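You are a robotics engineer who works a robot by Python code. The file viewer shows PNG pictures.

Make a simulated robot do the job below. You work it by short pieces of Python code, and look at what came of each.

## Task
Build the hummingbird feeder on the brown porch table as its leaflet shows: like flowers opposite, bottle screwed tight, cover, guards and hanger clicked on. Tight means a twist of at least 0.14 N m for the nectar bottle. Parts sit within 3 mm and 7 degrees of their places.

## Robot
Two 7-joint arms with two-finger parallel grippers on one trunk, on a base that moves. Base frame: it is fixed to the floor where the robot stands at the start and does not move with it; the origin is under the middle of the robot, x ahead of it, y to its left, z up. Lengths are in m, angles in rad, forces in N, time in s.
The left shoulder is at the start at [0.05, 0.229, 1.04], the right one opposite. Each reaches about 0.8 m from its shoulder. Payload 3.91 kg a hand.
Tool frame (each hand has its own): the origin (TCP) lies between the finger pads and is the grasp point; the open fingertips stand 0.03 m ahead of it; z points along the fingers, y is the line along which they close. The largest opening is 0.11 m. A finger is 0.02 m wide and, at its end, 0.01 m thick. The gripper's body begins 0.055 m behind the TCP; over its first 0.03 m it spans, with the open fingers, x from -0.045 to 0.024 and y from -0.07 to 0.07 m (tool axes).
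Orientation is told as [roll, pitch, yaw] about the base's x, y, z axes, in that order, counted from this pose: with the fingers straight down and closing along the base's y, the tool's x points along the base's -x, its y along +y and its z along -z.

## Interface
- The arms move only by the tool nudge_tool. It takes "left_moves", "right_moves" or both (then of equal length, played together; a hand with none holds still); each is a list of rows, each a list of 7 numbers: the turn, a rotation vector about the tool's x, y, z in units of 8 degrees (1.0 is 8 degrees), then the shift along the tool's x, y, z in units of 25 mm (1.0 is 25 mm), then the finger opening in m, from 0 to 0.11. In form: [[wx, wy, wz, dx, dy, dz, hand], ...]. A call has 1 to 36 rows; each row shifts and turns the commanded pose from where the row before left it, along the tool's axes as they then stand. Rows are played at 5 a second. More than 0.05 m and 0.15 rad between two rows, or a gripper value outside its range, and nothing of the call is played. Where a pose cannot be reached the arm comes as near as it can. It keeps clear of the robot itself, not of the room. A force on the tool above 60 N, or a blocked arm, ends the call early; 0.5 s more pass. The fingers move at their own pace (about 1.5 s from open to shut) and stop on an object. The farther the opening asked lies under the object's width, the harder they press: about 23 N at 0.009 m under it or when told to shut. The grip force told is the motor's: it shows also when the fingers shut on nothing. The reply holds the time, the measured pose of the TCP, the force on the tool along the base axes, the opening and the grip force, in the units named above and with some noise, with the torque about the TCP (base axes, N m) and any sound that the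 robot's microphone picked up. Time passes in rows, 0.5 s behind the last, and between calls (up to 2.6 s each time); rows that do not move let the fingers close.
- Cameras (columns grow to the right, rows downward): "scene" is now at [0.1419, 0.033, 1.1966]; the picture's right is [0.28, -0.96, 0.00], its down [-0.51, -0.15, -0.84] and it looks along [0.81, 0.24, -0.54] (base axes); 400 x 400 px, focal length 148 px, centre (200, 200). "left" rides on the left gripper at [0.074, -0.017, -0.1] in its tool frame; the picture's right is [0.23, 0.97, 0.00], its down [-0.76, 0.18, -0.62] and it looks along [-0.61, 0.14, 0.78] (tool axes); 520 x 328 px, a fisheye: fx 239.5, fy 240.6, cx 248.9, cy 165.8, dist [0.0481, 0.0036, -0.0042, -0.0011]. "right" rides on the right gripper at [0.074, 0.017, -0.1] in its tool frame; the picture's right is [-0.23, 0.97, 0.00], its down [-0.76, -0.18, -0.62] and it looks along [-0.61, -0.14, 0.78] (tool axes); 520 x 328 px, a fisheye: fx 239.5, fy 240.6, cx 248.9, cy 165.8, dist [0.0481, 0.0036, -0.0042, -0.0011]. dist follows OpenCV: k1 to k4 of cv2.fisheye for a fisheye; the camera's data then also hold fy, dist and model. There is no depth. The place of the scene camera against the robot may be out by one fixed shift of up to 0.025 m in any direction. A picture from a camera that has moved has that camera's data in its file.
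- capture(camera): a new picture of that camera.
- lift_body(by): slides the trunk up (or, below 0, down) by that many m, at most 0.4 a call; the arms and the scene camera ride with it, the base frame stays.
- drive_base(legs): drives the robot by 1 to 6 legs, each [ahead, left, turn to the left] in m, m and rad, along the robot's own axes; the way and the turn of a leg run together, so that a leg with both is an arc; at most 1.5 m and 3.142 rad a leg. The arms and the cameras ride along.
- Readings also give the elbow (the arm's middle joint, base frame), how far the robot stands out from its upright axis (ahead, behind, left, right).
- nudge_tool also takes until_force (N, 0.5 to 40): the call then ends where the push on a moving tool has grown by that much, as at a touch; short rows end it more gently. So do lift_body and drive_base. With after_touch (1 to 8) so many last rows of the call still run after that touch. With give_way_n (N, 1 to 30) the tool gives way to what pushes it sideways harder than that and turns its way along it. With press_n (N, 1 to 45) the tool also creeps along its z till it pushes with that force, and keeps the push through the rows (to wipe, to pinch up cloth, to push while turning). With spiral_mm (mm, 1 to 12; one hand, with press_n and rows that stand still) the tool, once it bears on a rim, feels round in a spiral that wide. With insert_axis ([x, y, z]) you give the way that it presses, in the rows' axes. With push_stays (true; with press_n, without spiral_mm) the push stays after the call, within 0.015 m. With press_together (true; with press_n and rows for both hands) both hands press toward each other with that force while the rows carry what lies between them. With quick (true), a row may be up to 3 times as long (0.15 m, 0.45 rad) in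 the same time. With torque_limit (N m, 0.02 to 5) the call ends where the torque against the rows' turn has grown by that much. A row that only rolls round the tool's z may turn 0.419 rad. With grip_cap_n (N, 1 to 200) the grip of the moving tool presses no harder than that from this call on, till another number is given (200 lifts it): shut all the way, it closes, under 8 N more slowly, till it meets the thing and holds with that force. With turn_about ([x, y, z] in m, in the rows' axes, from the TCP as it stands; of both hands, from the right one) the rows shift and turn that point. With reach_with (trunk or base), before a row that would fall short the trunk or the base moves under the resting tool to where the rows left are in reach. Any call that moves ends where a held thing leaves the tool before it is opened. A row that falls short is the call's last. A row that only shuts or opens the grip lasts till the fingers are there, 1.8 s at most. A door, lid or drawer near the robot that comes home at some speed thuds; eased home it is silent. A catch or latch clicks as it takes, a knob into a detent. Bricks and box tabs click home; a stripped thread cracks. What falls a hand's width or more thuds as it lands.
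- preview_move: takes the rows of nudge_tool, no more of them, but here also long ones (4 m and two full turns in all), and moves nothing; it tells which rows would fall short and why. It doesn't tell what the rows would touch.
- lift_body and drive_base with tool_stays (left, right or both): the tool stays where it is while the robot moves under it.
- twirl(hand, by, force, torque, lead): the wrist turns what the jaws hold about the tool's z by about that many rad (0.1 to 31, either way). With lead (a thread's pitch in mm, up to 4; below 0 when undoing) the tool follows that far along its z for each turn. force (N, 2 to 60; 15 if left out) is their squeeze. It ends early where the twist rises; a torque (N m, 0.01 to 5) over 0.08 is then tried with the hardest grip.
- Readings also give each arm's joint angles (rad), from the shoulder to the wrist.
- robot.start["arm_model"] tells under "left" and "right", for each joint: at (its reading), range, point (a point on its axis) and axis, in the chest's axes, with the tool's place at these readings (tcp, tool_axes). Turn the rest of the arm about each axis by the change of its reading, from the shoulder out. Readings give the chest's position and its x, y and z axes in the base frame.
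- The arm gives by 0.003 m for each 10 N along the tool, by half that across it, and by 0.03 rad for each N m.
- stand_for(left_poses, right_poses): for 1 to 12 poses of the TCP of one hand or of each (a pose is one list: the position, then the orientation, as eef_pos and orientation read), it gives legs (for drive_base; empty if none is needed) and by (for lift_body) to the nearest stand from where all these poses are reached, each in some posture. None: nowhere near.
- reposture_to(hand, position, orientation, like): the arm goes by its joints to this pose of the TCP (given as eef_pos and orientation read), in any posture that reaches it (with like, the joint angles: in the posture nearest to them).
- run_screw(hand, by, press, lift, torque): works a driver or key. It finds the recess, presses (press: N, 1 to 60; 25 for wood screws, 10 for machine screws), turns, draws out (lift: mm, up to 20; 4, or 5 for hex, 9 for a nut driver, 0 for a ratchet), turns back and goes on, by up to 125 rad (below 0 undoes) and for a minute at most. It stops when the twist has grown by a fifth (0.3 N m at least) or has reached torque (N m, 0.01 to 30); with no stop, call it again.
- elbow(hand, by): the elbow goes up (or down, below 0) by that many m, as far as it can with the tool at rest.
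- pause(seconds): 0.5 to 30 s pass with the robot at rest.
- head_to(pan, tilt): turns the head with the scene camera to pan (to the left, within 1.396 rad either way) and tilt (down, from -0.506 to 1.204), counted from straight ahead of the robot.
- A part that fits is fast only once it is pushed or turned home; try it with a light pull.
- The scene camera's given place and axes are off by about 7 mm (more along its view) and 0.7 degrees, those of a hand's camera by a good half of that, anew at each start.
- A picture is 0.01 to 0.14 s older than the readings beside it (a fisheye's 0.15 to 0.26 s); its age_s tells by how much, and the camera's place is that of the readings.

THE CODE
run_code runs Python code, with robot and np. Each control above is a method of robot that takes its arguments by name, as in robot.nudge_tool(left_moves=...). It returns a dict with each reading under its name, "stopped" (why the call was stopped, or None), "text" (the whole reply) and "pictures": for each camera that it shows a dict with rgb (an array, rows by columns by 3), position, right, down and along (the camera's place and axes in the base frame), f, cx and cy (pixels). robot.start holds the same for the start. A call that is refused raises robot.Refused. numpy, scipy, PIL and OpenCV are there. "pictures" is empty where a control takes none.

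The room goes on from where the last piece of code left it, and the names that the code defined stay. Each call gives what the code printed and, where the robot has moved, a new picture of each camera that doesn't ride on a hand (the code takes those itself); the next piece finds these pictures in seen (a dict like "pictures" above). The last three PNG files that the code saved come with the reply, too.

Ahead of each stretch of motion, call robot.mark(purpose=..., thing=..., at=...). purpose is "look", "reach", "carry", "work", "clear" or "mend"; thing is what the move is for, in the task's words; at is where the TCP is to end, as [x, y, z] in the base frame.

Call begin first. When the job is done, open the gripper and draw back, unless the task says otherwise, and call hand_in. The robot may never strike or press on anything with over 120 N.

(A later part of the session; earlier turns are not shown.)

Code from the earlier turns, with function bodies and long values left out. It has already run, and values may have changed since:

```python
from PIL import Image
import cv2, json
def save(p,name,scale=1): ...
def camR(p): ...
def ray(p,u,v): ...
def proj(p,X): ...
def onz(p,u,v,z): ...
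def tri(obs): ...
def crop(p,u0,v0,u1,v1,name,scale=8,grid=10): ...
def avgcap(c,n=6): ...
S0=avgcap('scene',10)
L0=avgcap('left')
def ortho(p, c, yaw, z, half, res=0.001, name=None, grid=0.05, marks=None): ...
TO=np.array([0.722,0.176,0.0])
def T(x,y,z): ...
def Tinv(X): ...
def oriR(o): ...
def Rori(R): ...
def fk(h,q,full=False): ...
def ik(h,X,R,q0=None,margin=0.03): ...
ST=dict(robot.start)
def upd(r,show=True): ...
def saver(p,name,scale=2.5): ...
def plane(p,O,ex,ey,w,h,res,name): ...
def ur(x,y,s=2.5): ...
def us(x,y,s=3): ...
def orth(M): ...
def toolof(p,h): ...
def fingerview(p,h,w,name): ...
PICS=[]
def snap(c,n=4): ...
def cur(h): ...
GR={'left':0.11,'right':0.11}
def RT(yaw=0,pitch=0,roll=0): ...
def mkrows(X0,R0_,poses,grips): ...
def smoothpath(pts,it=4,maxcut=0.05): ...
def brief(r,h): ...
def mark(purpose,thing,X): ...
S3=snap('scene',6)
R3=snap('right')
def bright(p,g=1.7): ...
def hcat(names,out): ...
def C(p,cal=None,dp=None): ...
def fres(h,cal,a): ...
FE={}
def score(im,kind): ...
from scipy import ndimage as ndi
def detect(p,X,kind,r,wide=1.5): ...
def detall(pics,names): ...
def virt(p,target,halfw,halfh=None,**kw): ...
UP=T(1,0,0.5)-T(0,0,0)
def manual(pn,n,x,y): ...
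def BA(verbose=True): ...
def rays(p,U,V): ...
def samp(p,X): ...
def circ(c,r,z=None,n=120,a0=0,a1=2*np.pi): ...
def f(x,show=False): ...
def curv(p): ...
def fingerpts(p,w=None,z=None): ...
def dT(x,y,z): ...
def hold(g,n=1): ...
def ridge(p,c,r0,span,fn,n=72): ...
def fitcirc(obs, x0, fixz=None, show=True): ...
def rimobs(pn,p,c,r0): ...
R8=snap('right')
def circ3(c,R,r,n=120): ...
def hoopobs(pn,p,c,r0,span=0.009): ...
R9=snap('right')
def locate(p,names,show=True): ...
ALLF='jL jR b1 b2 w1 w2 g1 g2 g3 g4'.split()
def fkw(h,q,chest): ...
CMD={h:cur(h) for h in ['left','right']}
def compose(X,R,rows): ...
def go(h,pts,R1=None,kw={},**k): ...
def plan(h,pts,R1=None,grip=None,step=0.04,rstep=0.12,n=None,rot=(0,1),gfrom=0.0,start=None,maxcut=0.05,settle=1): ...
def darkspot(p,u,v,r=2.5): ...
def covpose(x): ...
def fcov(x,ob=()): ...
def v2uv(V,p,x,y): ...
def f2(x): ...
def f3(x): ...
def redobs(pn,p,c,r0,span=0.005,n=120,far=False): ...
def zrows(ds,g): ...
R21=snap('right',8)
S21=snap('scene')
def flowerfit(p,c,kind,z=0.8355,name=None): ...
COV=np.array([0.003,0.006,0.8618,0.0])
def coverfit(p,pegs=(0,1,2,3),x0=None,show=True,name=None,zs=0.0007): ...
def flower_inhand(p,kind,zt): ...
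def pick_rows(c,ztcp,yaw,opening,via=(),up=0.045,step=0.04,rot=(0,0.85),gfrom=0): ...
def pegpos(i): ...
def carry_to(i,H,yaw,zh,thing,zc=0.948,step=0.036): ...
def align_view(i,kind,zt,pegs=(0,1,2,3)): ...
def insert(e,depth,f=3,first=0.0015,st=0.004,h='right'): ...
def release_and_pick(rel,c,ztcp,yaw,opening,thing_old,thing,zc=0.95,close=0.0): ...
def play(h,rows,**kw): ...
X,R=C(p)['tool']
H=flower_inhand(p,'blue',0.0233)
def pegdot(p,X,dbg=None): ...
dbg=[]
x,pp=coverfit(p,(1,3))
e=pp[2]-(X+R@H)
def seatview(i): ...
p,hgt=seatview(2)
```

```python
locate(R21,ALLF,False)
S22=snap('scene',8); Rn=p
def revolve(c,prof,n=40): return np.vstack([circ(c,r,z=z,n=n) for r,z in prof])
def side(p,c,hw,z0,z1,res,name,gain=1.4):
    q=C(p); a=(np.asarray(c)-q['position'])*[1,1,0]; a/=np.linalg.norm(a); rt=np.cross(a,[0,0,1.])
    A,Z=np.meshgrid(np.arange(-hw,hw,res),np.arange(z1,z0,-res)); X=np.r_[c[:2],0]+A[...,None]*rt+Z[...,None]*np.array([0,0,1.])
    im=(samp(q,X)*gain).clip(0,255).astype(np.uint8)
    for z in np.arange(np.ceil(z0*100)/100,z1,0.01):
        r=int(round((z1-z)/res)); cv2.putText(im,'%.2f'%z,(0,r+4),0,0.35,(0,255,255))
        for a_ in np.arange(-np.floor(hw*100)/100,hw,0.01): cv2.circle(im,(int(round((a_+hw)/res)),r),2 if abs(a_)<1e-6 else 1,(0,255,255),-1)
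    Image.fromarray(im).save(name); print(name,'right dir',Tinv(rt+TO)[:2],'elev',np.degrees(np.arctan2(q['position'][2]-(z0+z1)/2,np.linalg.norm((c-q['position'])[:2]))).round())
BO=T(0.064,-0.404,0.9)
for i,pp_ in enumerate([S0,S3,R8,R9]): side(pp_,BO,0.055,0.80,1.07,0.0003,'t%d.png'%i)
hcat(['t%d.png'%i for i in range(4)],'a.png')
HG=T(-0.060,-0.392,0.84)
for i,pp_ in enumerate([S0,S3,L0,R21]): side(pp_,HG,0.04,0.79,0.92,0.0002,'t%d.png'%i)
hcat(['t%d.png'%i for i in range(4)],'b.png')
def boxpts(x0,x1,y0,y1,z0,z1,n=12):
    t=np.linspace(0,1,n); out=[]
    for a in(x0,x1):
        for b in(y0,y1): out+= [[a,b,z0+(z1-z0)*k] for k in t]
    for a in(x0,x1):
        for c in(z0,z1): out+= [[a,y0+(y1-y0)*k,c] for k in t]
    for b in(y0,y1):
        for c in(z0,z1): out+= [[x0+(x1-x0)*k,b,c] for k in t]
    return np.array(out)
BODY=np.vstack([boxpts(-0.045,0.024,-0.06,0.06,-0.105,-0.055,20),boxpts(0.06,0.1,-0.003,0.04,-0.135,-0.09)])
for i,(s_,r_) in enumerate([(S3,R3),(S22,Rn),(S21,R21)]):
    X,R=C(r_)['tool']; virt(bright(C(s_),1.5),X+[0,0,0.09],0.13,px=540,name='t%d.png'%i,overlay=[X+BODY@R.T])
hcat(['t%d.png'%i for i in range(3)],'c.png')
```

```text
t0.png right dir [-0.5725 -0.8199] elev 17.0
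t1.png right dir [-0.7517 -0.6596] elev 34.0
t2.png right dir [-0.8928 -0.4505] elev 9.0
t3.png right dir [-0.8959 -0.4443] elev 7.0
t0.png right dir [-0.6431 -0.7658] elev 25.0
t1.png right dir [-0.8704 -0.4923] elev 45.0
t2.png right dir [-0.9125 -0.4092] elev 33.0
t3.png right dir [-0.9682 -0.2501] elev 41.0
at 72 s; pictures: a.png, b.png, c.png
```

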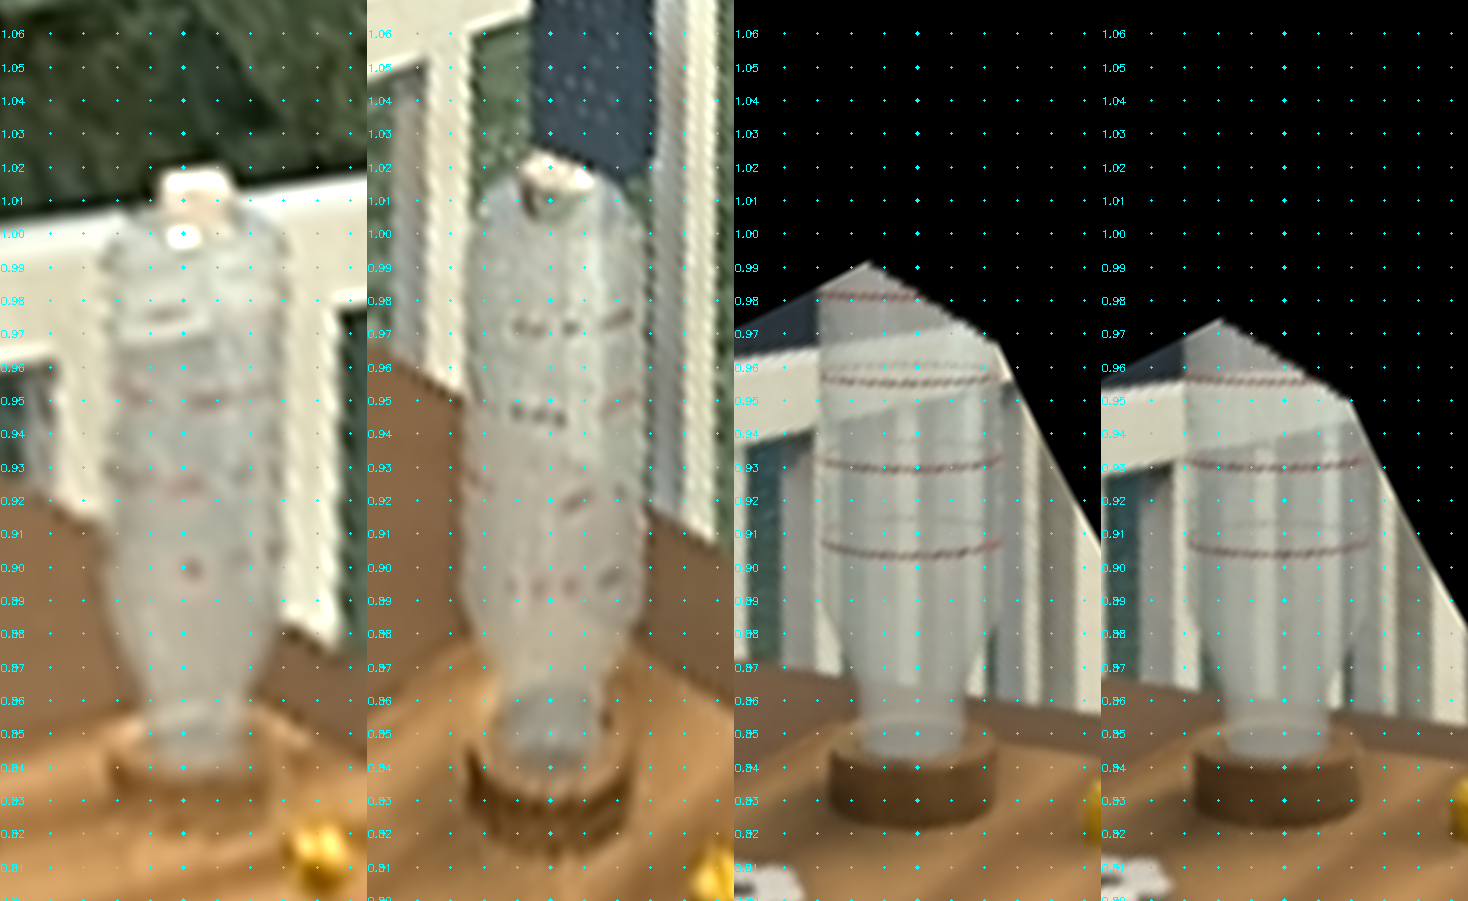

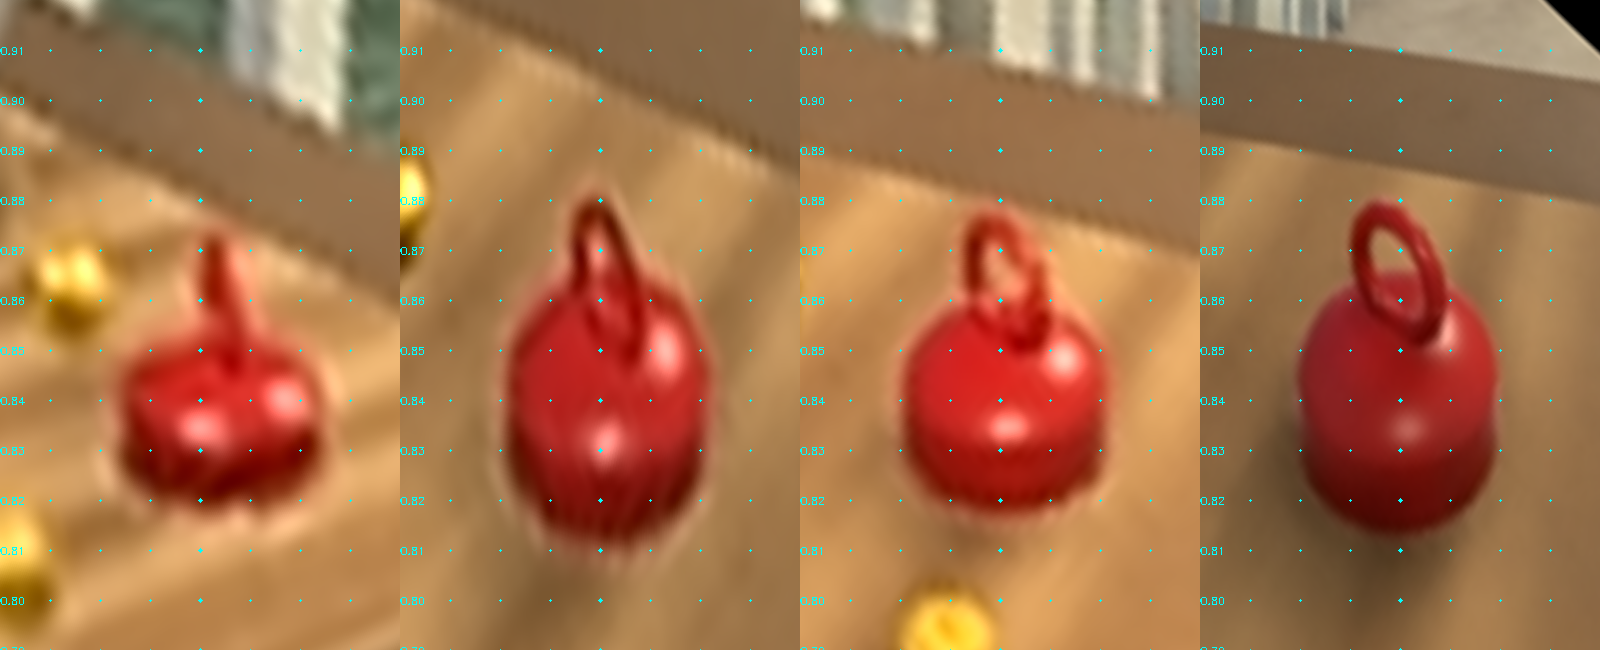

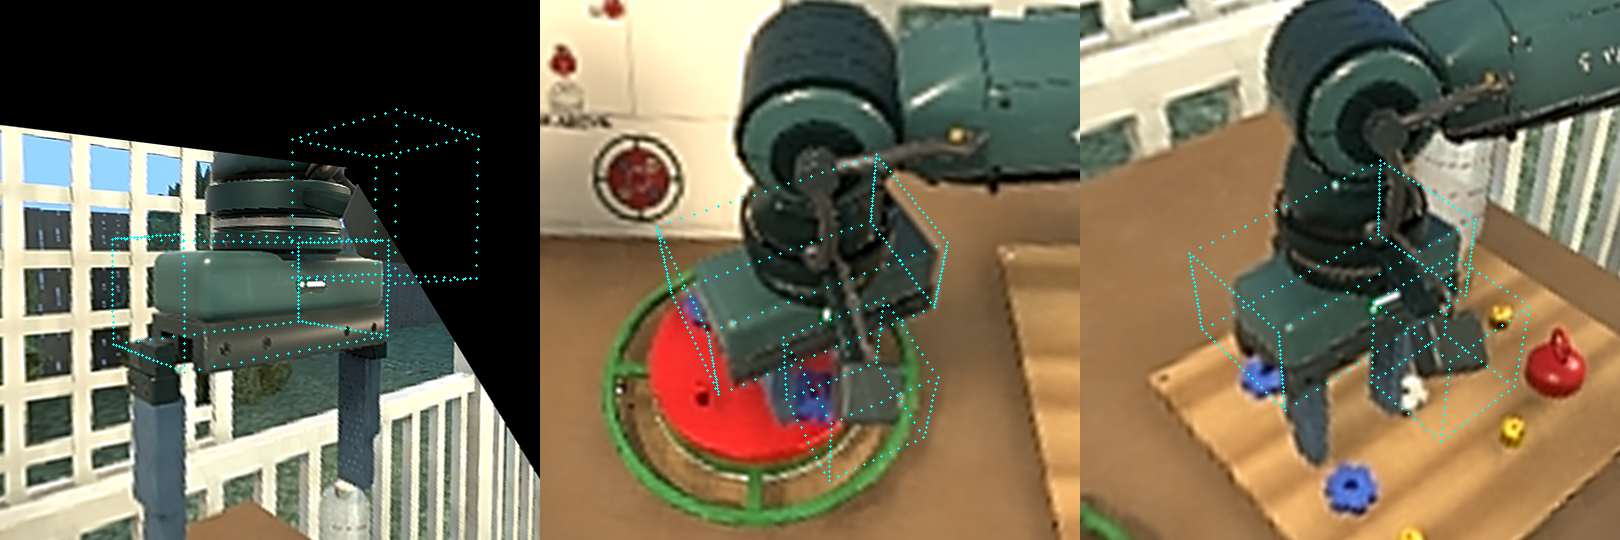

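```python
BO=T(0.070,-0.412,0.9)
BPROF=[(0.0155,z) for z in np.arange(0.83,0.865,0.01)]+[(0.022,0.875)]+[(0.027,z) for z in np.arange(0.885,1.0,0.01)]+[(0.02,1.005),(0.01,1.017)]
OBST={'bottle':revolve(BO,BPROF,24),'hanger':revolve(T(-0.06,-0.394,0),[(0.02,0.83),(0.02,0.845),(0.012,0.862),(0.005,0.875)],16)}
def dbox(P_,x0,x1,y0,y1,z0,z1): return np.linalg.norm(np.maximum(np.maximum([x0,y0,z0]-P_,P_-[x1,y1,z1]),0),axis=1).min()
def dseg(P_,a,b): t=np.clip((P_-a)@(b-a)/((b-a)@(b-a)),0,1); return np.linalg.norm(P_-a-t[:,None]*(b-a),axis=1).min()
def clear(h,rows,show=True):
    X,R=CMD[h]; q=np.array(ST[h+'_joint angles']); ch=np.array(ST['chest position']); Z=np.array(ST['chest axes']).T; best={}
    for k,r in enumerate(rows):
        X,R=compose(X,R,[r]); q,e1,e2=ik(h,Z.T@(X-ch),Z.T@R,q); pts=[Z@a+ch for a in fk(h,q,True)[2]]
        for n,P_ in OBST.items():
            Pt=(P_-X)@R; w=max(r[6],0.035)/2+0.016
            for part,d in [('body',dbox(Pt,-.045,.024,-.06,.06,-.105,-.055)),('cam',dbox(Pt,.02,.1,-.003,.04,-.135,-.09)),('fingers',dbox(Pt,-.01,.01,-w,w,-.055,.03)),('wrist',dseg(Pt,np.array([0,0,-.12]),np.array([0,0,-.19]))-.045),('forearm',dseg(P_,pts[3],pts[5])-.045)]:
                if d<best.get(n,(9,))[0]: best[n]=(round(float(d),3),part,k)
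    if show: print('clearance',best,'q end',q.round(2))
    return min([v[0] for v in best.values()]+[9])
def release_and_pick(rel,c,ztcp,R1,opening,thing_old,thing,zc=0.95,close=0.0,back=(0,0,0),minclear=0.012,dry=False):
    X=CMD['right'][0]; g0=GR['right']; GR['right']=rel
    g=np.r_[c[:2],ztcp]
    rows=plan('right',[np.r_[X[:2],zc],np.r_[c[:2],zc-0.02]+back,g],R1,grip=opening,step=0.04,rstep=0.135,rot=(0.12,0.8),gfrom=0.2,maxcut=0.035,settle=1); GR['right']=g0
    pv=robot.preview_move(right_moves=rows); assert 'every row is in reach' in pv['text'],pv['text']
    assert clear('right',rows)>minclear
    if dry: return rows
    mark('clear',thing_old,X); play('right',hold(rel,1))
    mark('reach',thing,g)
    return play('right',rows+(hold(close,2) if close is not None else []))
release_and_pick(0.042,T(-0.0024,-0.301,0),0.8588,RT(np.radians(-25.5)),0.046,'blue flower','white flower')
p=snap('right'); X,R=locate(p,['w1','g1','g2','g3','g4']); RW2=p
H=flower_inhand(p,'white',X[2]-0.835)
virt(bright(C(p),1.2),X+R@H,0.04,px=600,name='t0.png',overlay=[circ(X+R@H,0.0043,n=24)],up=UP)
s_=snap('scene'); virt(bright(C(s_),1.3),T(*COV[:3]),0.09,px=600,name='t1.png'); hcat(['t0.png','t1.png'],'a.png')
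```

```text
clearance {'bottle': (0.042, 'body', 15), 'hanger': (0.05, 'fingers', 15)} q end [ 1.43  1.08 -1.69  1.95 -1.73  1.37 -1.81]
t 72.3 right T [-0.0292 -0.028   0.8966] ori [-0.0001  0.0009  0.451 ] F [-0.8  0.6  0.2] M [-0.01  0.01  0.  ] w 0.042 gf 0.0 stopped: None
   q [1.499, 0.305, -1.662, 1.834, -1.665, 1.48, -2.061] elbow [-0.0629 -0.3248  1.1156] chest z 1.1384
   >> left_mean force: [0.07, 0.52, 0.34]
   >> right_mean force: [0.07, -0.13, 0.43]
   >> right joints allow a turn about the tool's z of: [5.236, -0.873]
   meas-pred mm [ 1.  -0.5 -0.1]
t 76.5 right T [-0.0017 -0.301   0.8587] ori [-0.0025 -0.0015 -0.4426] F [ 0.   0.  -0.5] M [-0.02 -0.02  0.01] w 0.0324 gf 23.6 stopped: None
   q [1.407, 1.084, -1.669, 1.951, -1.737, 1.377, -1.815] elbow [-0.2057 -0.5152  1.1128] chest z 1.1387
   >> left_mean force: [0.02, 0.11, -0.01]
   >> right_mean force: [0.08, -0.13, -0.23]
   >> right joints allow a turn about the tool's z of: [4.712, -1.047]
   meas-pred mm [ 0.7  0.1 -0.1]
located ['g1', 'g3', 'g4'] res [0.2 0.2 1.7] dp [-0.4 -1.1  0.4 -0.8 -0.4  0.3] T [-0.0024 -0.3019  0.8591]
in hand [ 0.     -0.0001  0.0241] hole r 0.0043
at 77 s; pictures: scene, a.png
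```

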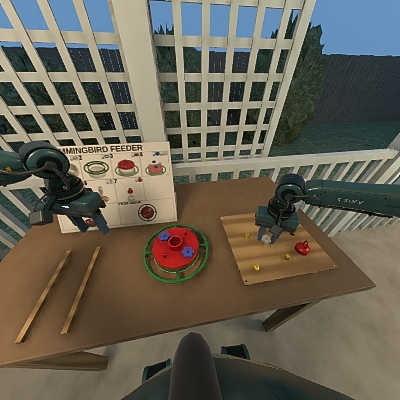

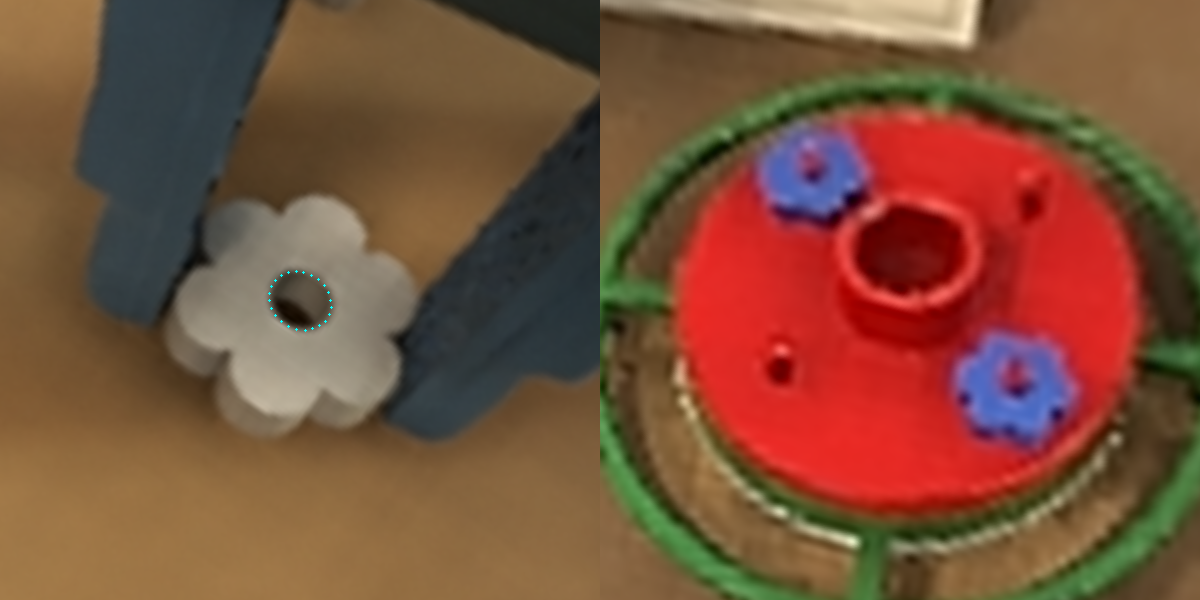

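```python
COV[:]=[0.0036,0.0060,0.862,0.005]
r=carry_to(3,H,-0.7,0.918,'white flower')
if not r['stopped']: p,e,x=align_view(3,'white',0.024,pegs=(0,1,2))
```

```text
t 80.0 right T [ 0.0388 -0.0288  0.9193] ori [ 0.0043  0.0025 -0.6934] F [ 0.1 -0.9  0.1] M [ 0.   -0.02 -0.02] w 0.0324 gf 23.1 stopped: None
   q [1.525, 0.267, -1.609, 1.58, -1.614, 1.517, -1.14] elbow [-0.0574 -0.3146  1.1222] chest z 1.1396
   >> left_mean force: [0.19, 0.37, -0.24]
   >> right_mean force: [-0.32, -0.42, 0.07]
   >> right joints allow a turn about the tool's z of: [4.189, -1.745]
   meas-pred mm [ 0.9 -1.1  1.3]
in hand [ 0.0002 -0.0002  0.024 ] hole r 0.0043
cover [0.0043 0.0053 0.8624 0.0077] n 88 mad 0.13 dots ['FL', 'NR'] [-0.4 -0.1  0.1 -0.2]
offset T mm [ -0.05   0.43 -13.94]
at 80 s; pictures: scene, a.png
```

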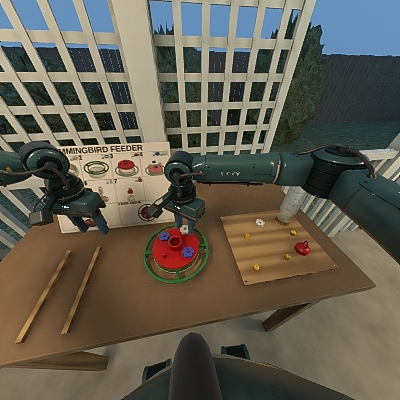

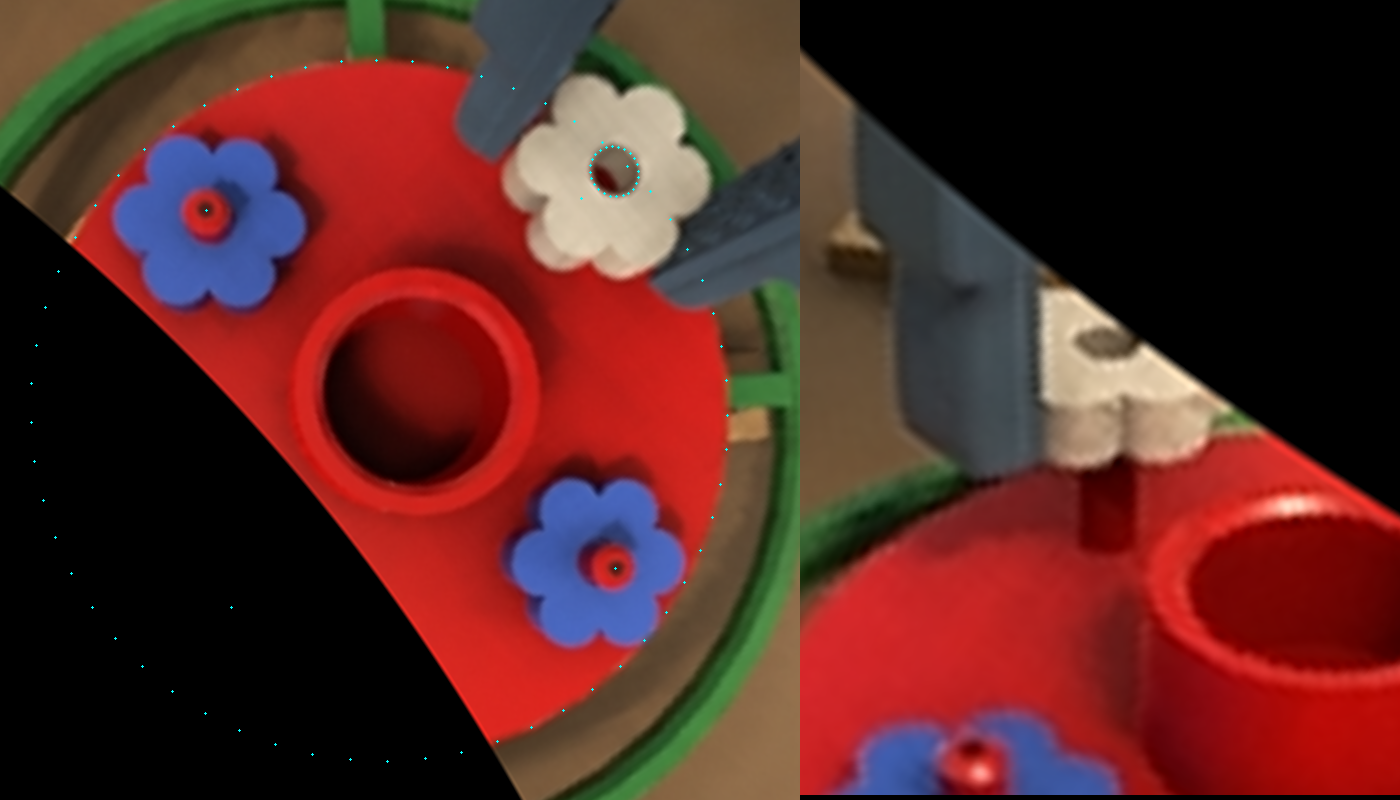

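```python
insert(e*0.9,0.0265,first=0.003)
p,hgt=seatview(3)
rows=release_and_pick(0.042,T(0.0705,-0.316,0),0.8588,RT(np.radians(-107.5)),0.046,'white flower','white flower',back=dT(0,0.012,0),dry=True); print(len(rows))
```

```text
t 82.3 right T [ 0.0387 -0.0274  0.8977] ori [ 0.0042  0.0026 -0.6934] F [ 0.3 -0.3  0.4] M [-0.01  0.   -0.02] w 0.0324 gf 23.1 stopped: stopped in row 9 (right hand): the force on the tool changed by as much as was asked; the commanded pose now lies on the row's line, as far along as the tool got
   q [1.491, 0.26, -1.634, 1.566, -1.648, 1.484, -1.141] elbow [-0.059  -0.311   1.1152] chest z 1.1395
   >> right joints allow a turn about the tool's z of: [4.363, -1.745]
   >> stopped in row 9 (right hand): the force on the tool changed by as much as was asked; the commanded pose now lies on the row's line, as far along as the tool got
   meas-pred mm [ 0.9 -0.   6.1]
cover [0.0043 0.0054 0.8623 0.005 ] n 84 mad 0.09 dots [] []
tool above cover edge 0.0354 CMD [ 0.0379 -0.0274  0.8977]
clearance {'bottle': (0.02, 'body', 19), 'hanger': (0.084, 'body', 18)} q end [ 1.42  0.94 -1.65  1.63 -1.67  1.38 -0.57]
20
at 82 s; pictures: scene, a.png
```

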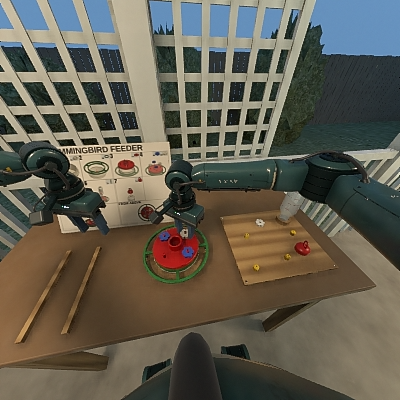

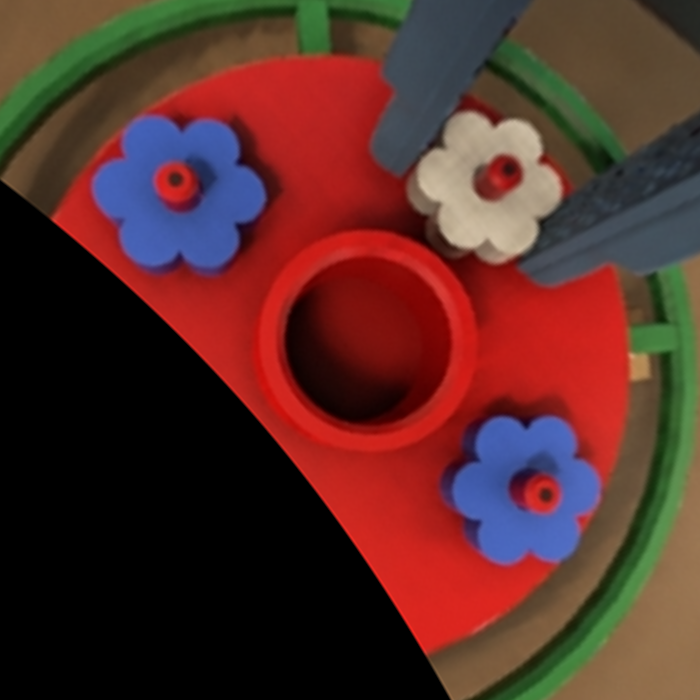

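```python
release_and_pick(0.042,T(0.0705,-0.3157,0),0.8592,RT(np.radians(-107.5)),0.046,'white flower','white flower',back=dT(0,0.012,0))
p=snap('right'); X,R=locate(p,['g1','g2','g3','g4']); RW1=p
H=flower_inhand(p,'white',X[2]-0.835)
virt(bright(C(p),1.2),X+R@H,0.04,px=600,name='t0.png',overlay=[circ(X+R@H,0.0043,n=24)],up=UP)
s_=snap('scene'); virt(bright(C(s_),1.3),T(0.07,-0.36,0.95),0.16,px=600,name='t1.png'); hcat(['t0.png','t1.png'],'a.png')
```

```text
clearance {'bottle': (0.02, 'body', 16), 'hanger': (0.085, 'body', 19)} q end [ 1.42  0.94 -1.65  1.63 -1.67  1.38 -0.57]
t 82.9 right T [ 0.0384 -0.0279  0.8974] ori [ 0.0018  0.0015 -0.704 ] F [-0.7  0.4  0.2] M [ 0.03 -0.02 -0.01] w 0.0421 gf 0.1 stopped: None
   q [1.491, 0.262, -1.634, 1.567, -1.648, 1.485, -1.131] elbow [-0.059  -0.311   1.1152] chest z 1.1396
   >> left_mean force: [-0.08, 0.03, -0.14]
   >> right_mean force: [0.08, 0.38, 0.32]
   >> right joints allow a turn about the tool's z of: [4.363, -1.745]
   meas-pred mm [ 0.5 -0.6 -0.3]
t 88.0 right T [ 0.0694 -0.3162  0.8595] ori [ 0.0063  0.0035 -1.8803] F [ 0.1  0.3 -0.3] M [ 0.01 -0.01  0.  ] w 0.0323 gf 22.8 stopped: None
   q [1.405, 0.948, -1.63, 1.637, -1.684, 1.379, -0.562] elbow [-0.1732 -0.4886  1.1073] chest z 1.1399
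   >> left_mean force: [0.09, 0.01, -0.15]
   >> right_mean force: [-0.22, 0.04, 0.11]
   >> right joints allow a turn about the tool's z of: [3.491, -2.443]
   meas-pred mm [-0.9 -0.5  0.4]
located ['g1', 'g2'] res [0.2 0.3] dp [ 1.1  0.5 -1.3 -0.1 -0.3  0.7] T [ 0.0705 -0.3161  0.8582]
in hand [ 0.0002 -0.0001  0.0232] hole r 0.0043
at 88 s; pictures: scene, a.png
```

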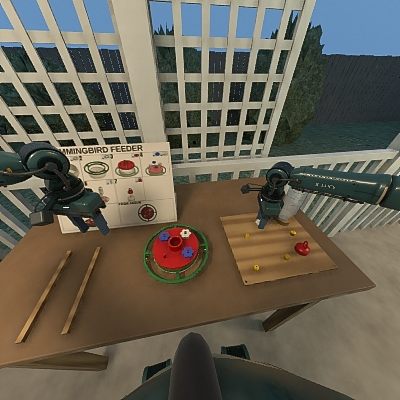

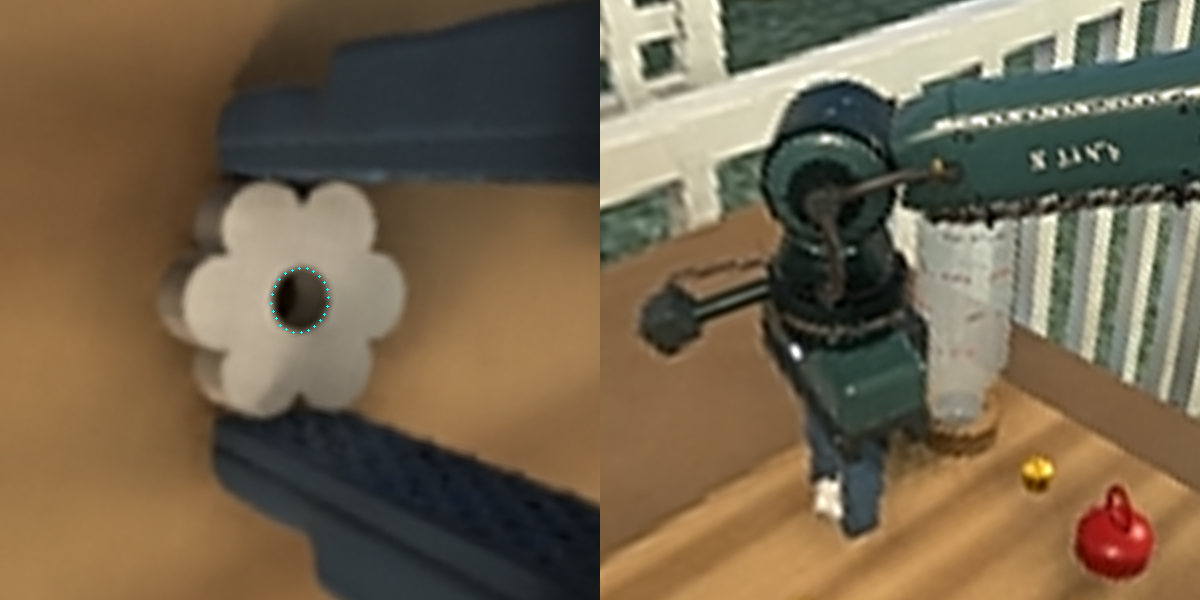

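```python
def carry_to(i,H,RP,zh,thing,zc=0.948,step=0.036,rot=(0.08,0.9),back=(0,0,0)):
    if np.isscalar(RP): RP=RT(RP)
    goal=np.r_[(pegpos(i)-RP@H)[:2],zh]; X=CMD['right'][0]
    rows=plan('right',[np.r_[X[:2],zc-0.015]+back,np.r_[goal[:2],zc],goal],RP,step=step,rot=rot,maxcut=0.05,settle=2)
    pv=robot.preview_move(right_moves=rows)
    assert 'every row is in reach' in pv['text'],pv['text']
    assert clear('right',rows)>0.012
    mark('carry',thing,goal-[0,0,0.021]); return play('right',rows)
r=carry_to(1,H,-0.8,0.918,'white flower',rot=(0.22,0.9),back=dT(0,0.012,0))
if not r['stopped']: p,e,x=align_view(1,'white',0.0238,pegs=(0,2,3))
```

```text
clearance {'bottle': (0.021, 'body', 0), 'hanger': (0.088, 'body', 0)} q end [ 1.51  0.1  -1.61  1.66 -1.63  1.53 -0.78]
t 92.5 right T [-0.0303  0.0392  0.9159] ori [ 0.0002  0.0009 -0.8009] F [0.9 0.  0.3] M [ 0.01 -0.    0.01] w 0.0323 gf 23.0 stopped: None
   q [1.508, 0.094, -1.607, 1.662, -1.637, 1.532, -0.777] elbow [-0.0546 -0.2611  1.1181] chest z 1.1386
   >> left_mean force: [0.35, 0.47, -0.35]
   >> right_mean force: [0.03, 0.16, -0.61]
   >> right joints allow a turn about the tool's z of: [3.84, -2.094]
   meas-pred mm [-0.1 -0.5 -2.1]
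in hand [ 0.0001 -0.0002  0.0238] hole r 0.0043
cover [0.0043 0.0047 0.8612 0.0185] n 125 mad 0.12 dots ['FL'] [-0.   0.1]
offset T mm [  0.25  -1.18 -11.86]
at 93 s; pictures: scene, a.png
```

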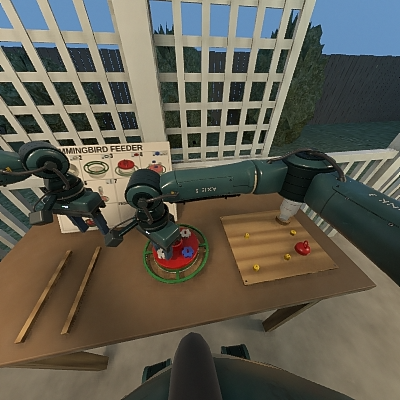

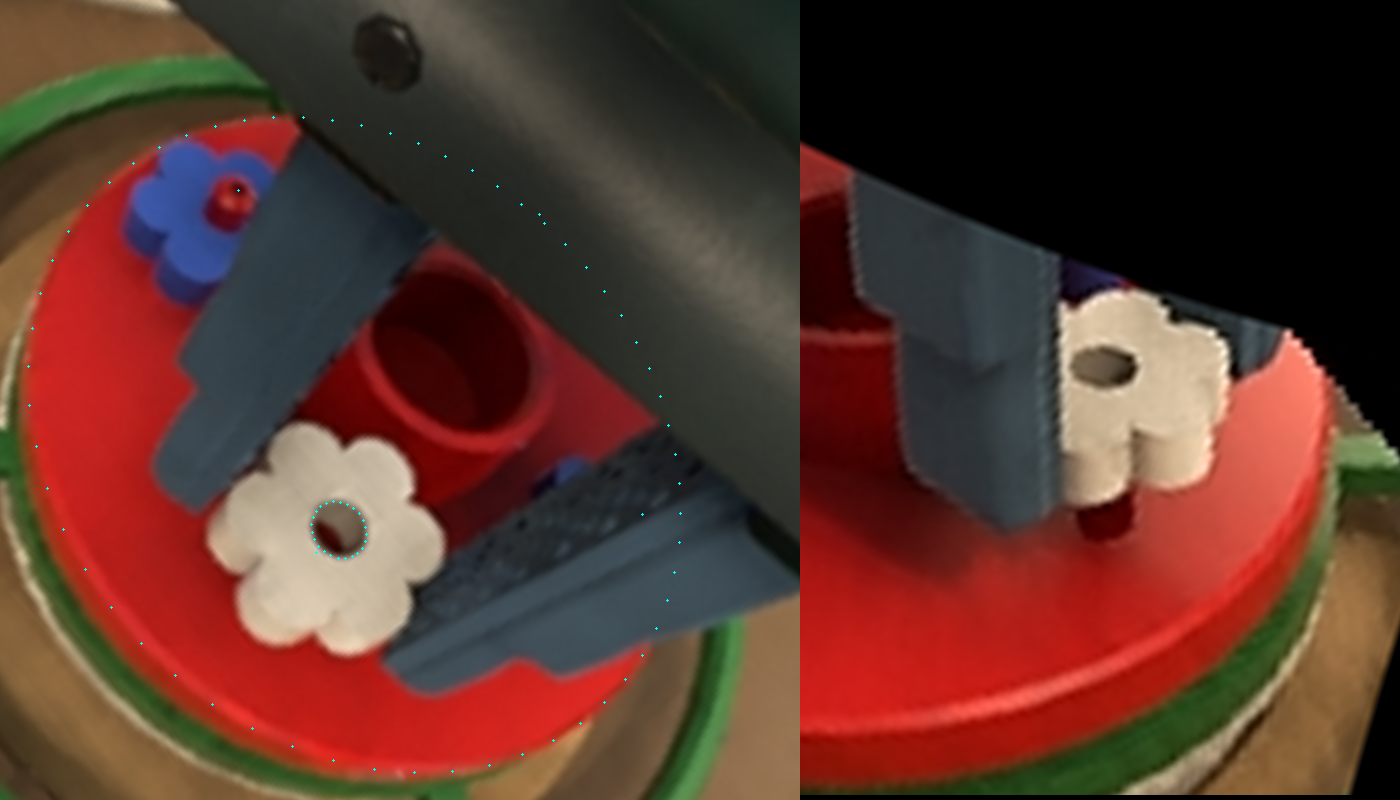

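```python
insert(dT(0,-0.0009,0),0.025,first=0.002)
p,hgt=seatview(1)
for i,(pp_,n) in enumerate([(R9,'g2'),(R21,'g4'),(R21,'g1'),(RW1,'g2'),(RW2,'g3')]): side(pp_,FE[n]['X'],0.015,0.81,0.86,0.0001,'t%d.png'%i)
hcat(['t%d.png'%i for i in range(5)],'b.png')
```

```text
t 94.0 right T [-0.0301  0.0389  0.9127] ori [-0.0007 -0.0001 -0.8005] F [ 0.1 -0.9 -0.8] M [0.01 0.02 0.02] w 0.0323 gf 22.5 stopped: stopped in row 5 (right hand): the force on the tool changed by as much as was asked; the commanded pose now lies on the row's line, as far along as the tool got
   q [1.503, 0.096, -1.613, 1.66, -1.642, 1.527, -0.778] elbow [-0.054  -0.2581  1.1168] chest z 1.1386
   >> right joints allow a turn about the tool's z of: [3.84, -2.094]
   >> stopped in row 5 (right hand): the force on the tool changed by as much as was asked; the commanded pose now lies on the row's line, as far along as the tool got
   meas-pred mm [ 0.2  0.1 19.8]
cover [0.0045 0.0046 0.8619 0.005 ] n 125 mad 0.1 dots [] []
tool above cover edge 0.0508 CMD [-0.0303  0.0388  0.9127]
t0.png right dir [-0.9741 -0.2261] elev 32.0
t1.png right dir [-0.8751 -0.4839] elev 39.0
t2.png right dir [-0.2695 -0.963 ] elev 55.0
t3.png right dir [0.1596 0.9872] elev 32.0
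t4.png right dir [-0.9764  0.2159] elev 58.0
at 94 s; pictures: scene, a.png, b.png
```

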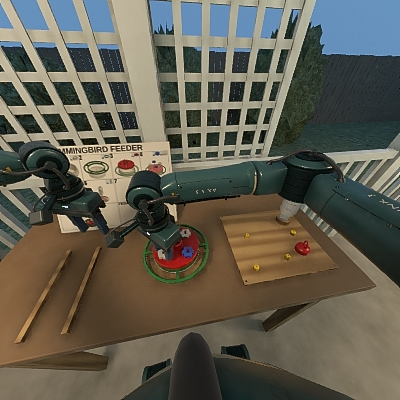

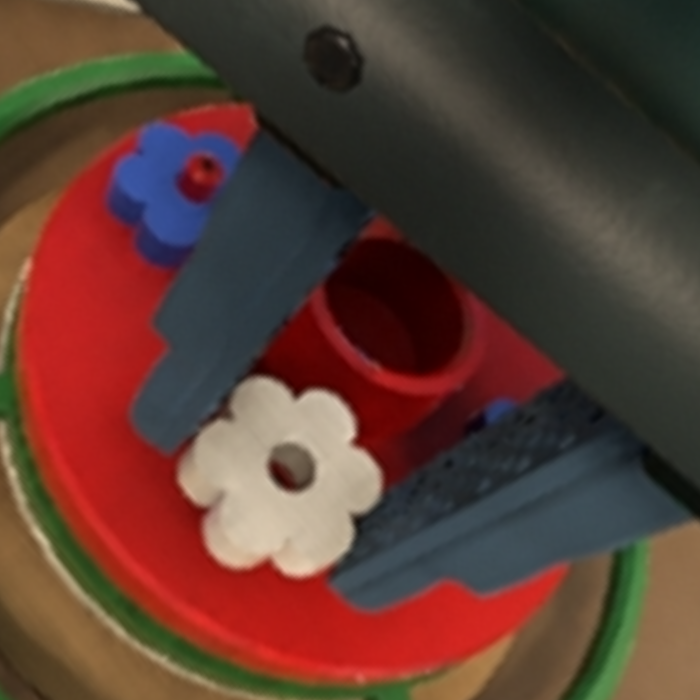

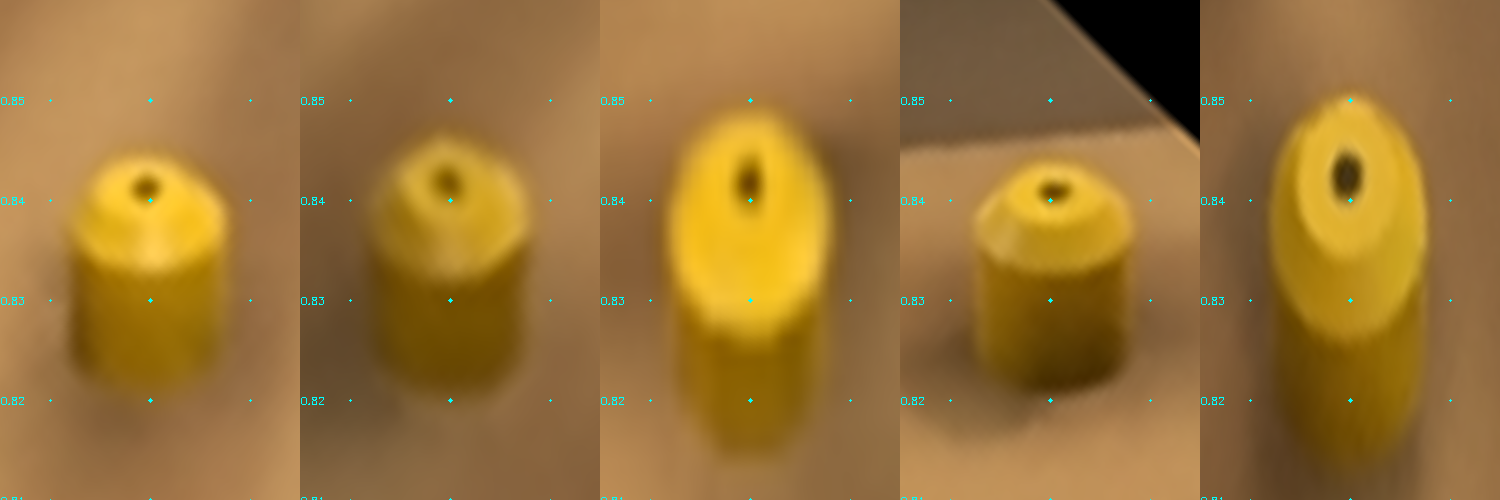

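```python
p,e,x=align_view(1,'white',0.0238,pegs=(0,2,3))
X,R=C(p)['tool']; H=flower_inhand(p,'white',0.0238); x,pp=coverfit(p,(0,))
virt(bright(C(p),1.6),X+R@H,0.008,px=600,name='b.png',up=UP,overlay=[pp[1],circ(X+R@H-[0,0,0.008],0.0043,n=30)]);
```

```text
in hand [ 0.     -0.0002  0.0238] hole r 0.0044
cover [0.0045 0.0047 0.8618 0.0194] n 125 mad 0.15 dots ['FL'] [-0.2  0.1]
offset T mm [ 0.11 -0.77 -8.11]
in hand [ 0.     -0.0002  0.0238] hole r 0.0044
cover [0.0045 0.0047 0.8618 0.0194] n 125 mad 0.15 dots ['FL'] [-0.2  0.1]
at 94 s; pictures: a.png, b.png
```

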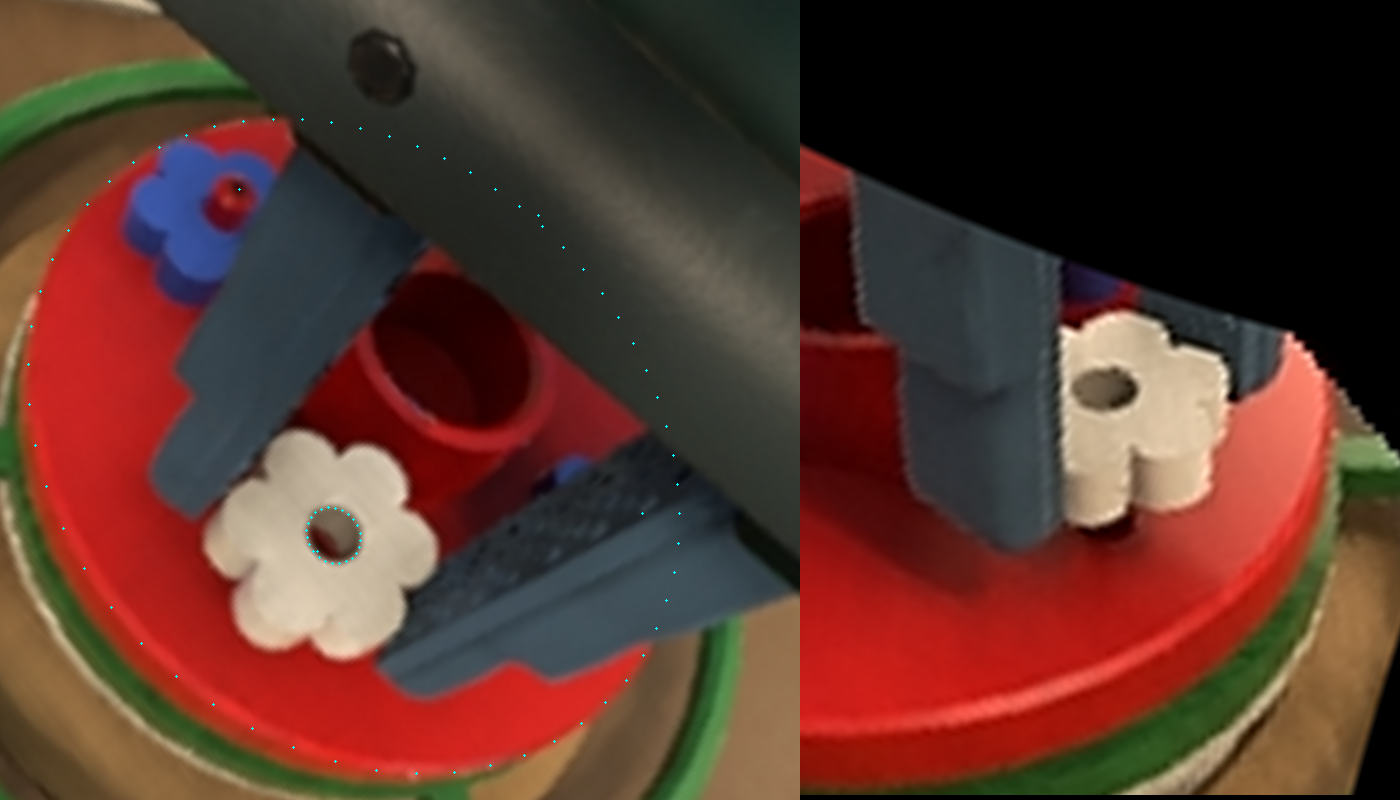

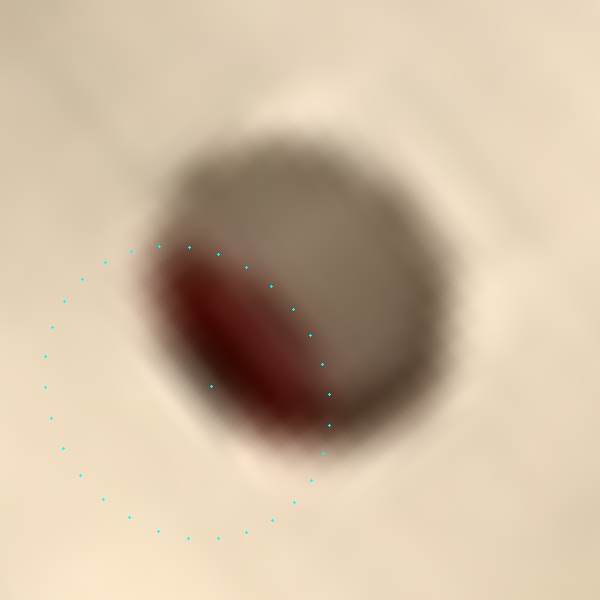

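```python
X,R=CMD['right']; e=dT(0,-0.001,0)
ps=[(X+e+[0,0,0.0005],R)]+[(X+e-[0,0,z],R) for z in [0.0005,0.002,0.005,0.009,0.013,0.017,0.0205]]
play('right',mkrows(X,R,ps,[0.0]*len(ps)),until_force=4)
p,hgt=seatview(1)
```

```text
t 95.4 right T [-0.031   0.0383  0.912 ] ori [-0.0006  0.0011 -0.8018] F [-0.1 -0.1 -0.8] M [ 0.01 -0.   -0.01] w 0.0323 gf 22.9 stopped: stopped in row 5 (right hand): the force on the tool changed by as much as was asked; the commanded pose now lies on the row's line, as far along as the tool got
   q [1.503, 0.098, -1.614, 1.663, -1.642, 1.527, -0.777] elbow [-0.0554 -0.2634  1.116 ] chest z 1.1386
   >> right joints allow a turn about the tool's z of: [3.84, -2.094]
   >> stopped in row 5 (right hand): the force on the tool changed by as much as was asked; the commanded pose now lies on the row's line, as far along as the tool got
   meas-pred mm [-0.7  0.5 19.8]
cover [0.0037 0.0043 0.8613 0.005 ] n 126 mad 0.1 dots [] []
tool above cover edge 0.0507 CMD [-0.0303  0.0378  0.912 ]
at 95 s; pictures: scene, a.png
```

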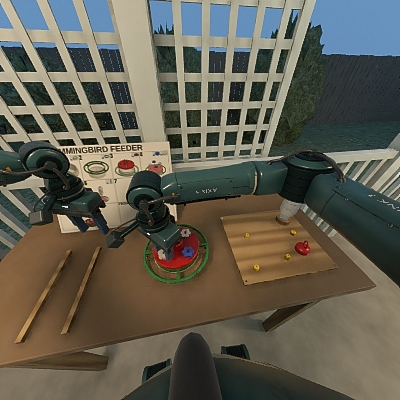

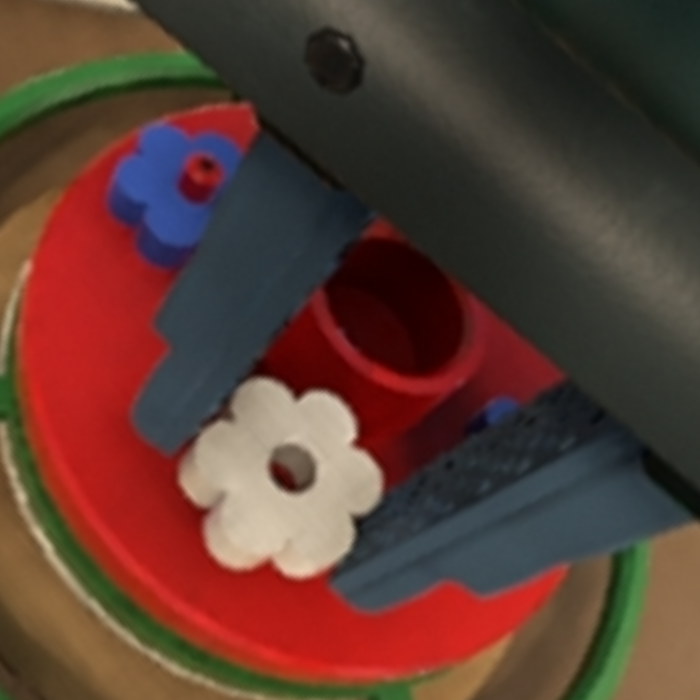

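```python
p,e,x=align_view(1,'white',0.0238,pegs=(0,2,3))
for q_ in PICS[-14:]:
    if q_['cam']=='right': print(q_['q'])
```

```text
in hand [ 0.     -0.0002  0.0238] hole r 0.0044
cover [0.0037 0.0045 0.8612 0.0208] n 125 mad 0.15 dots ['FL'] [-0.3  0.1]
offset T mm [ 0.22 -0.56 -7.96]
[1.525, 0.267, -1.609, 1.58, -1.614, 1.517, -1.14]
[1.491, 0.26, -1.634, 1.566, -1.648, 1.484, -1.141]
[1.405, 0.948, -1.63, 1.637, -1.684, 1.379, -0.562]
[1.508, 0.094, -1.607, 1.662, -1.637, 1.532, -0.777]
[1.503, 0.096, -1.613, 1.66, -1.642, 1.527, -0.778]
[1.503, 0.096, -1.613, 1.66, -1.642, 1.527, -0.778]
[1.503, 0.098, -1.614, 1.663, -1.642, 1.527, -0.777]
[1.503, 0.098, -1.614, 1.663, -1.642, 1.527, -0.777]
at 95 s; pictures: a.png
```

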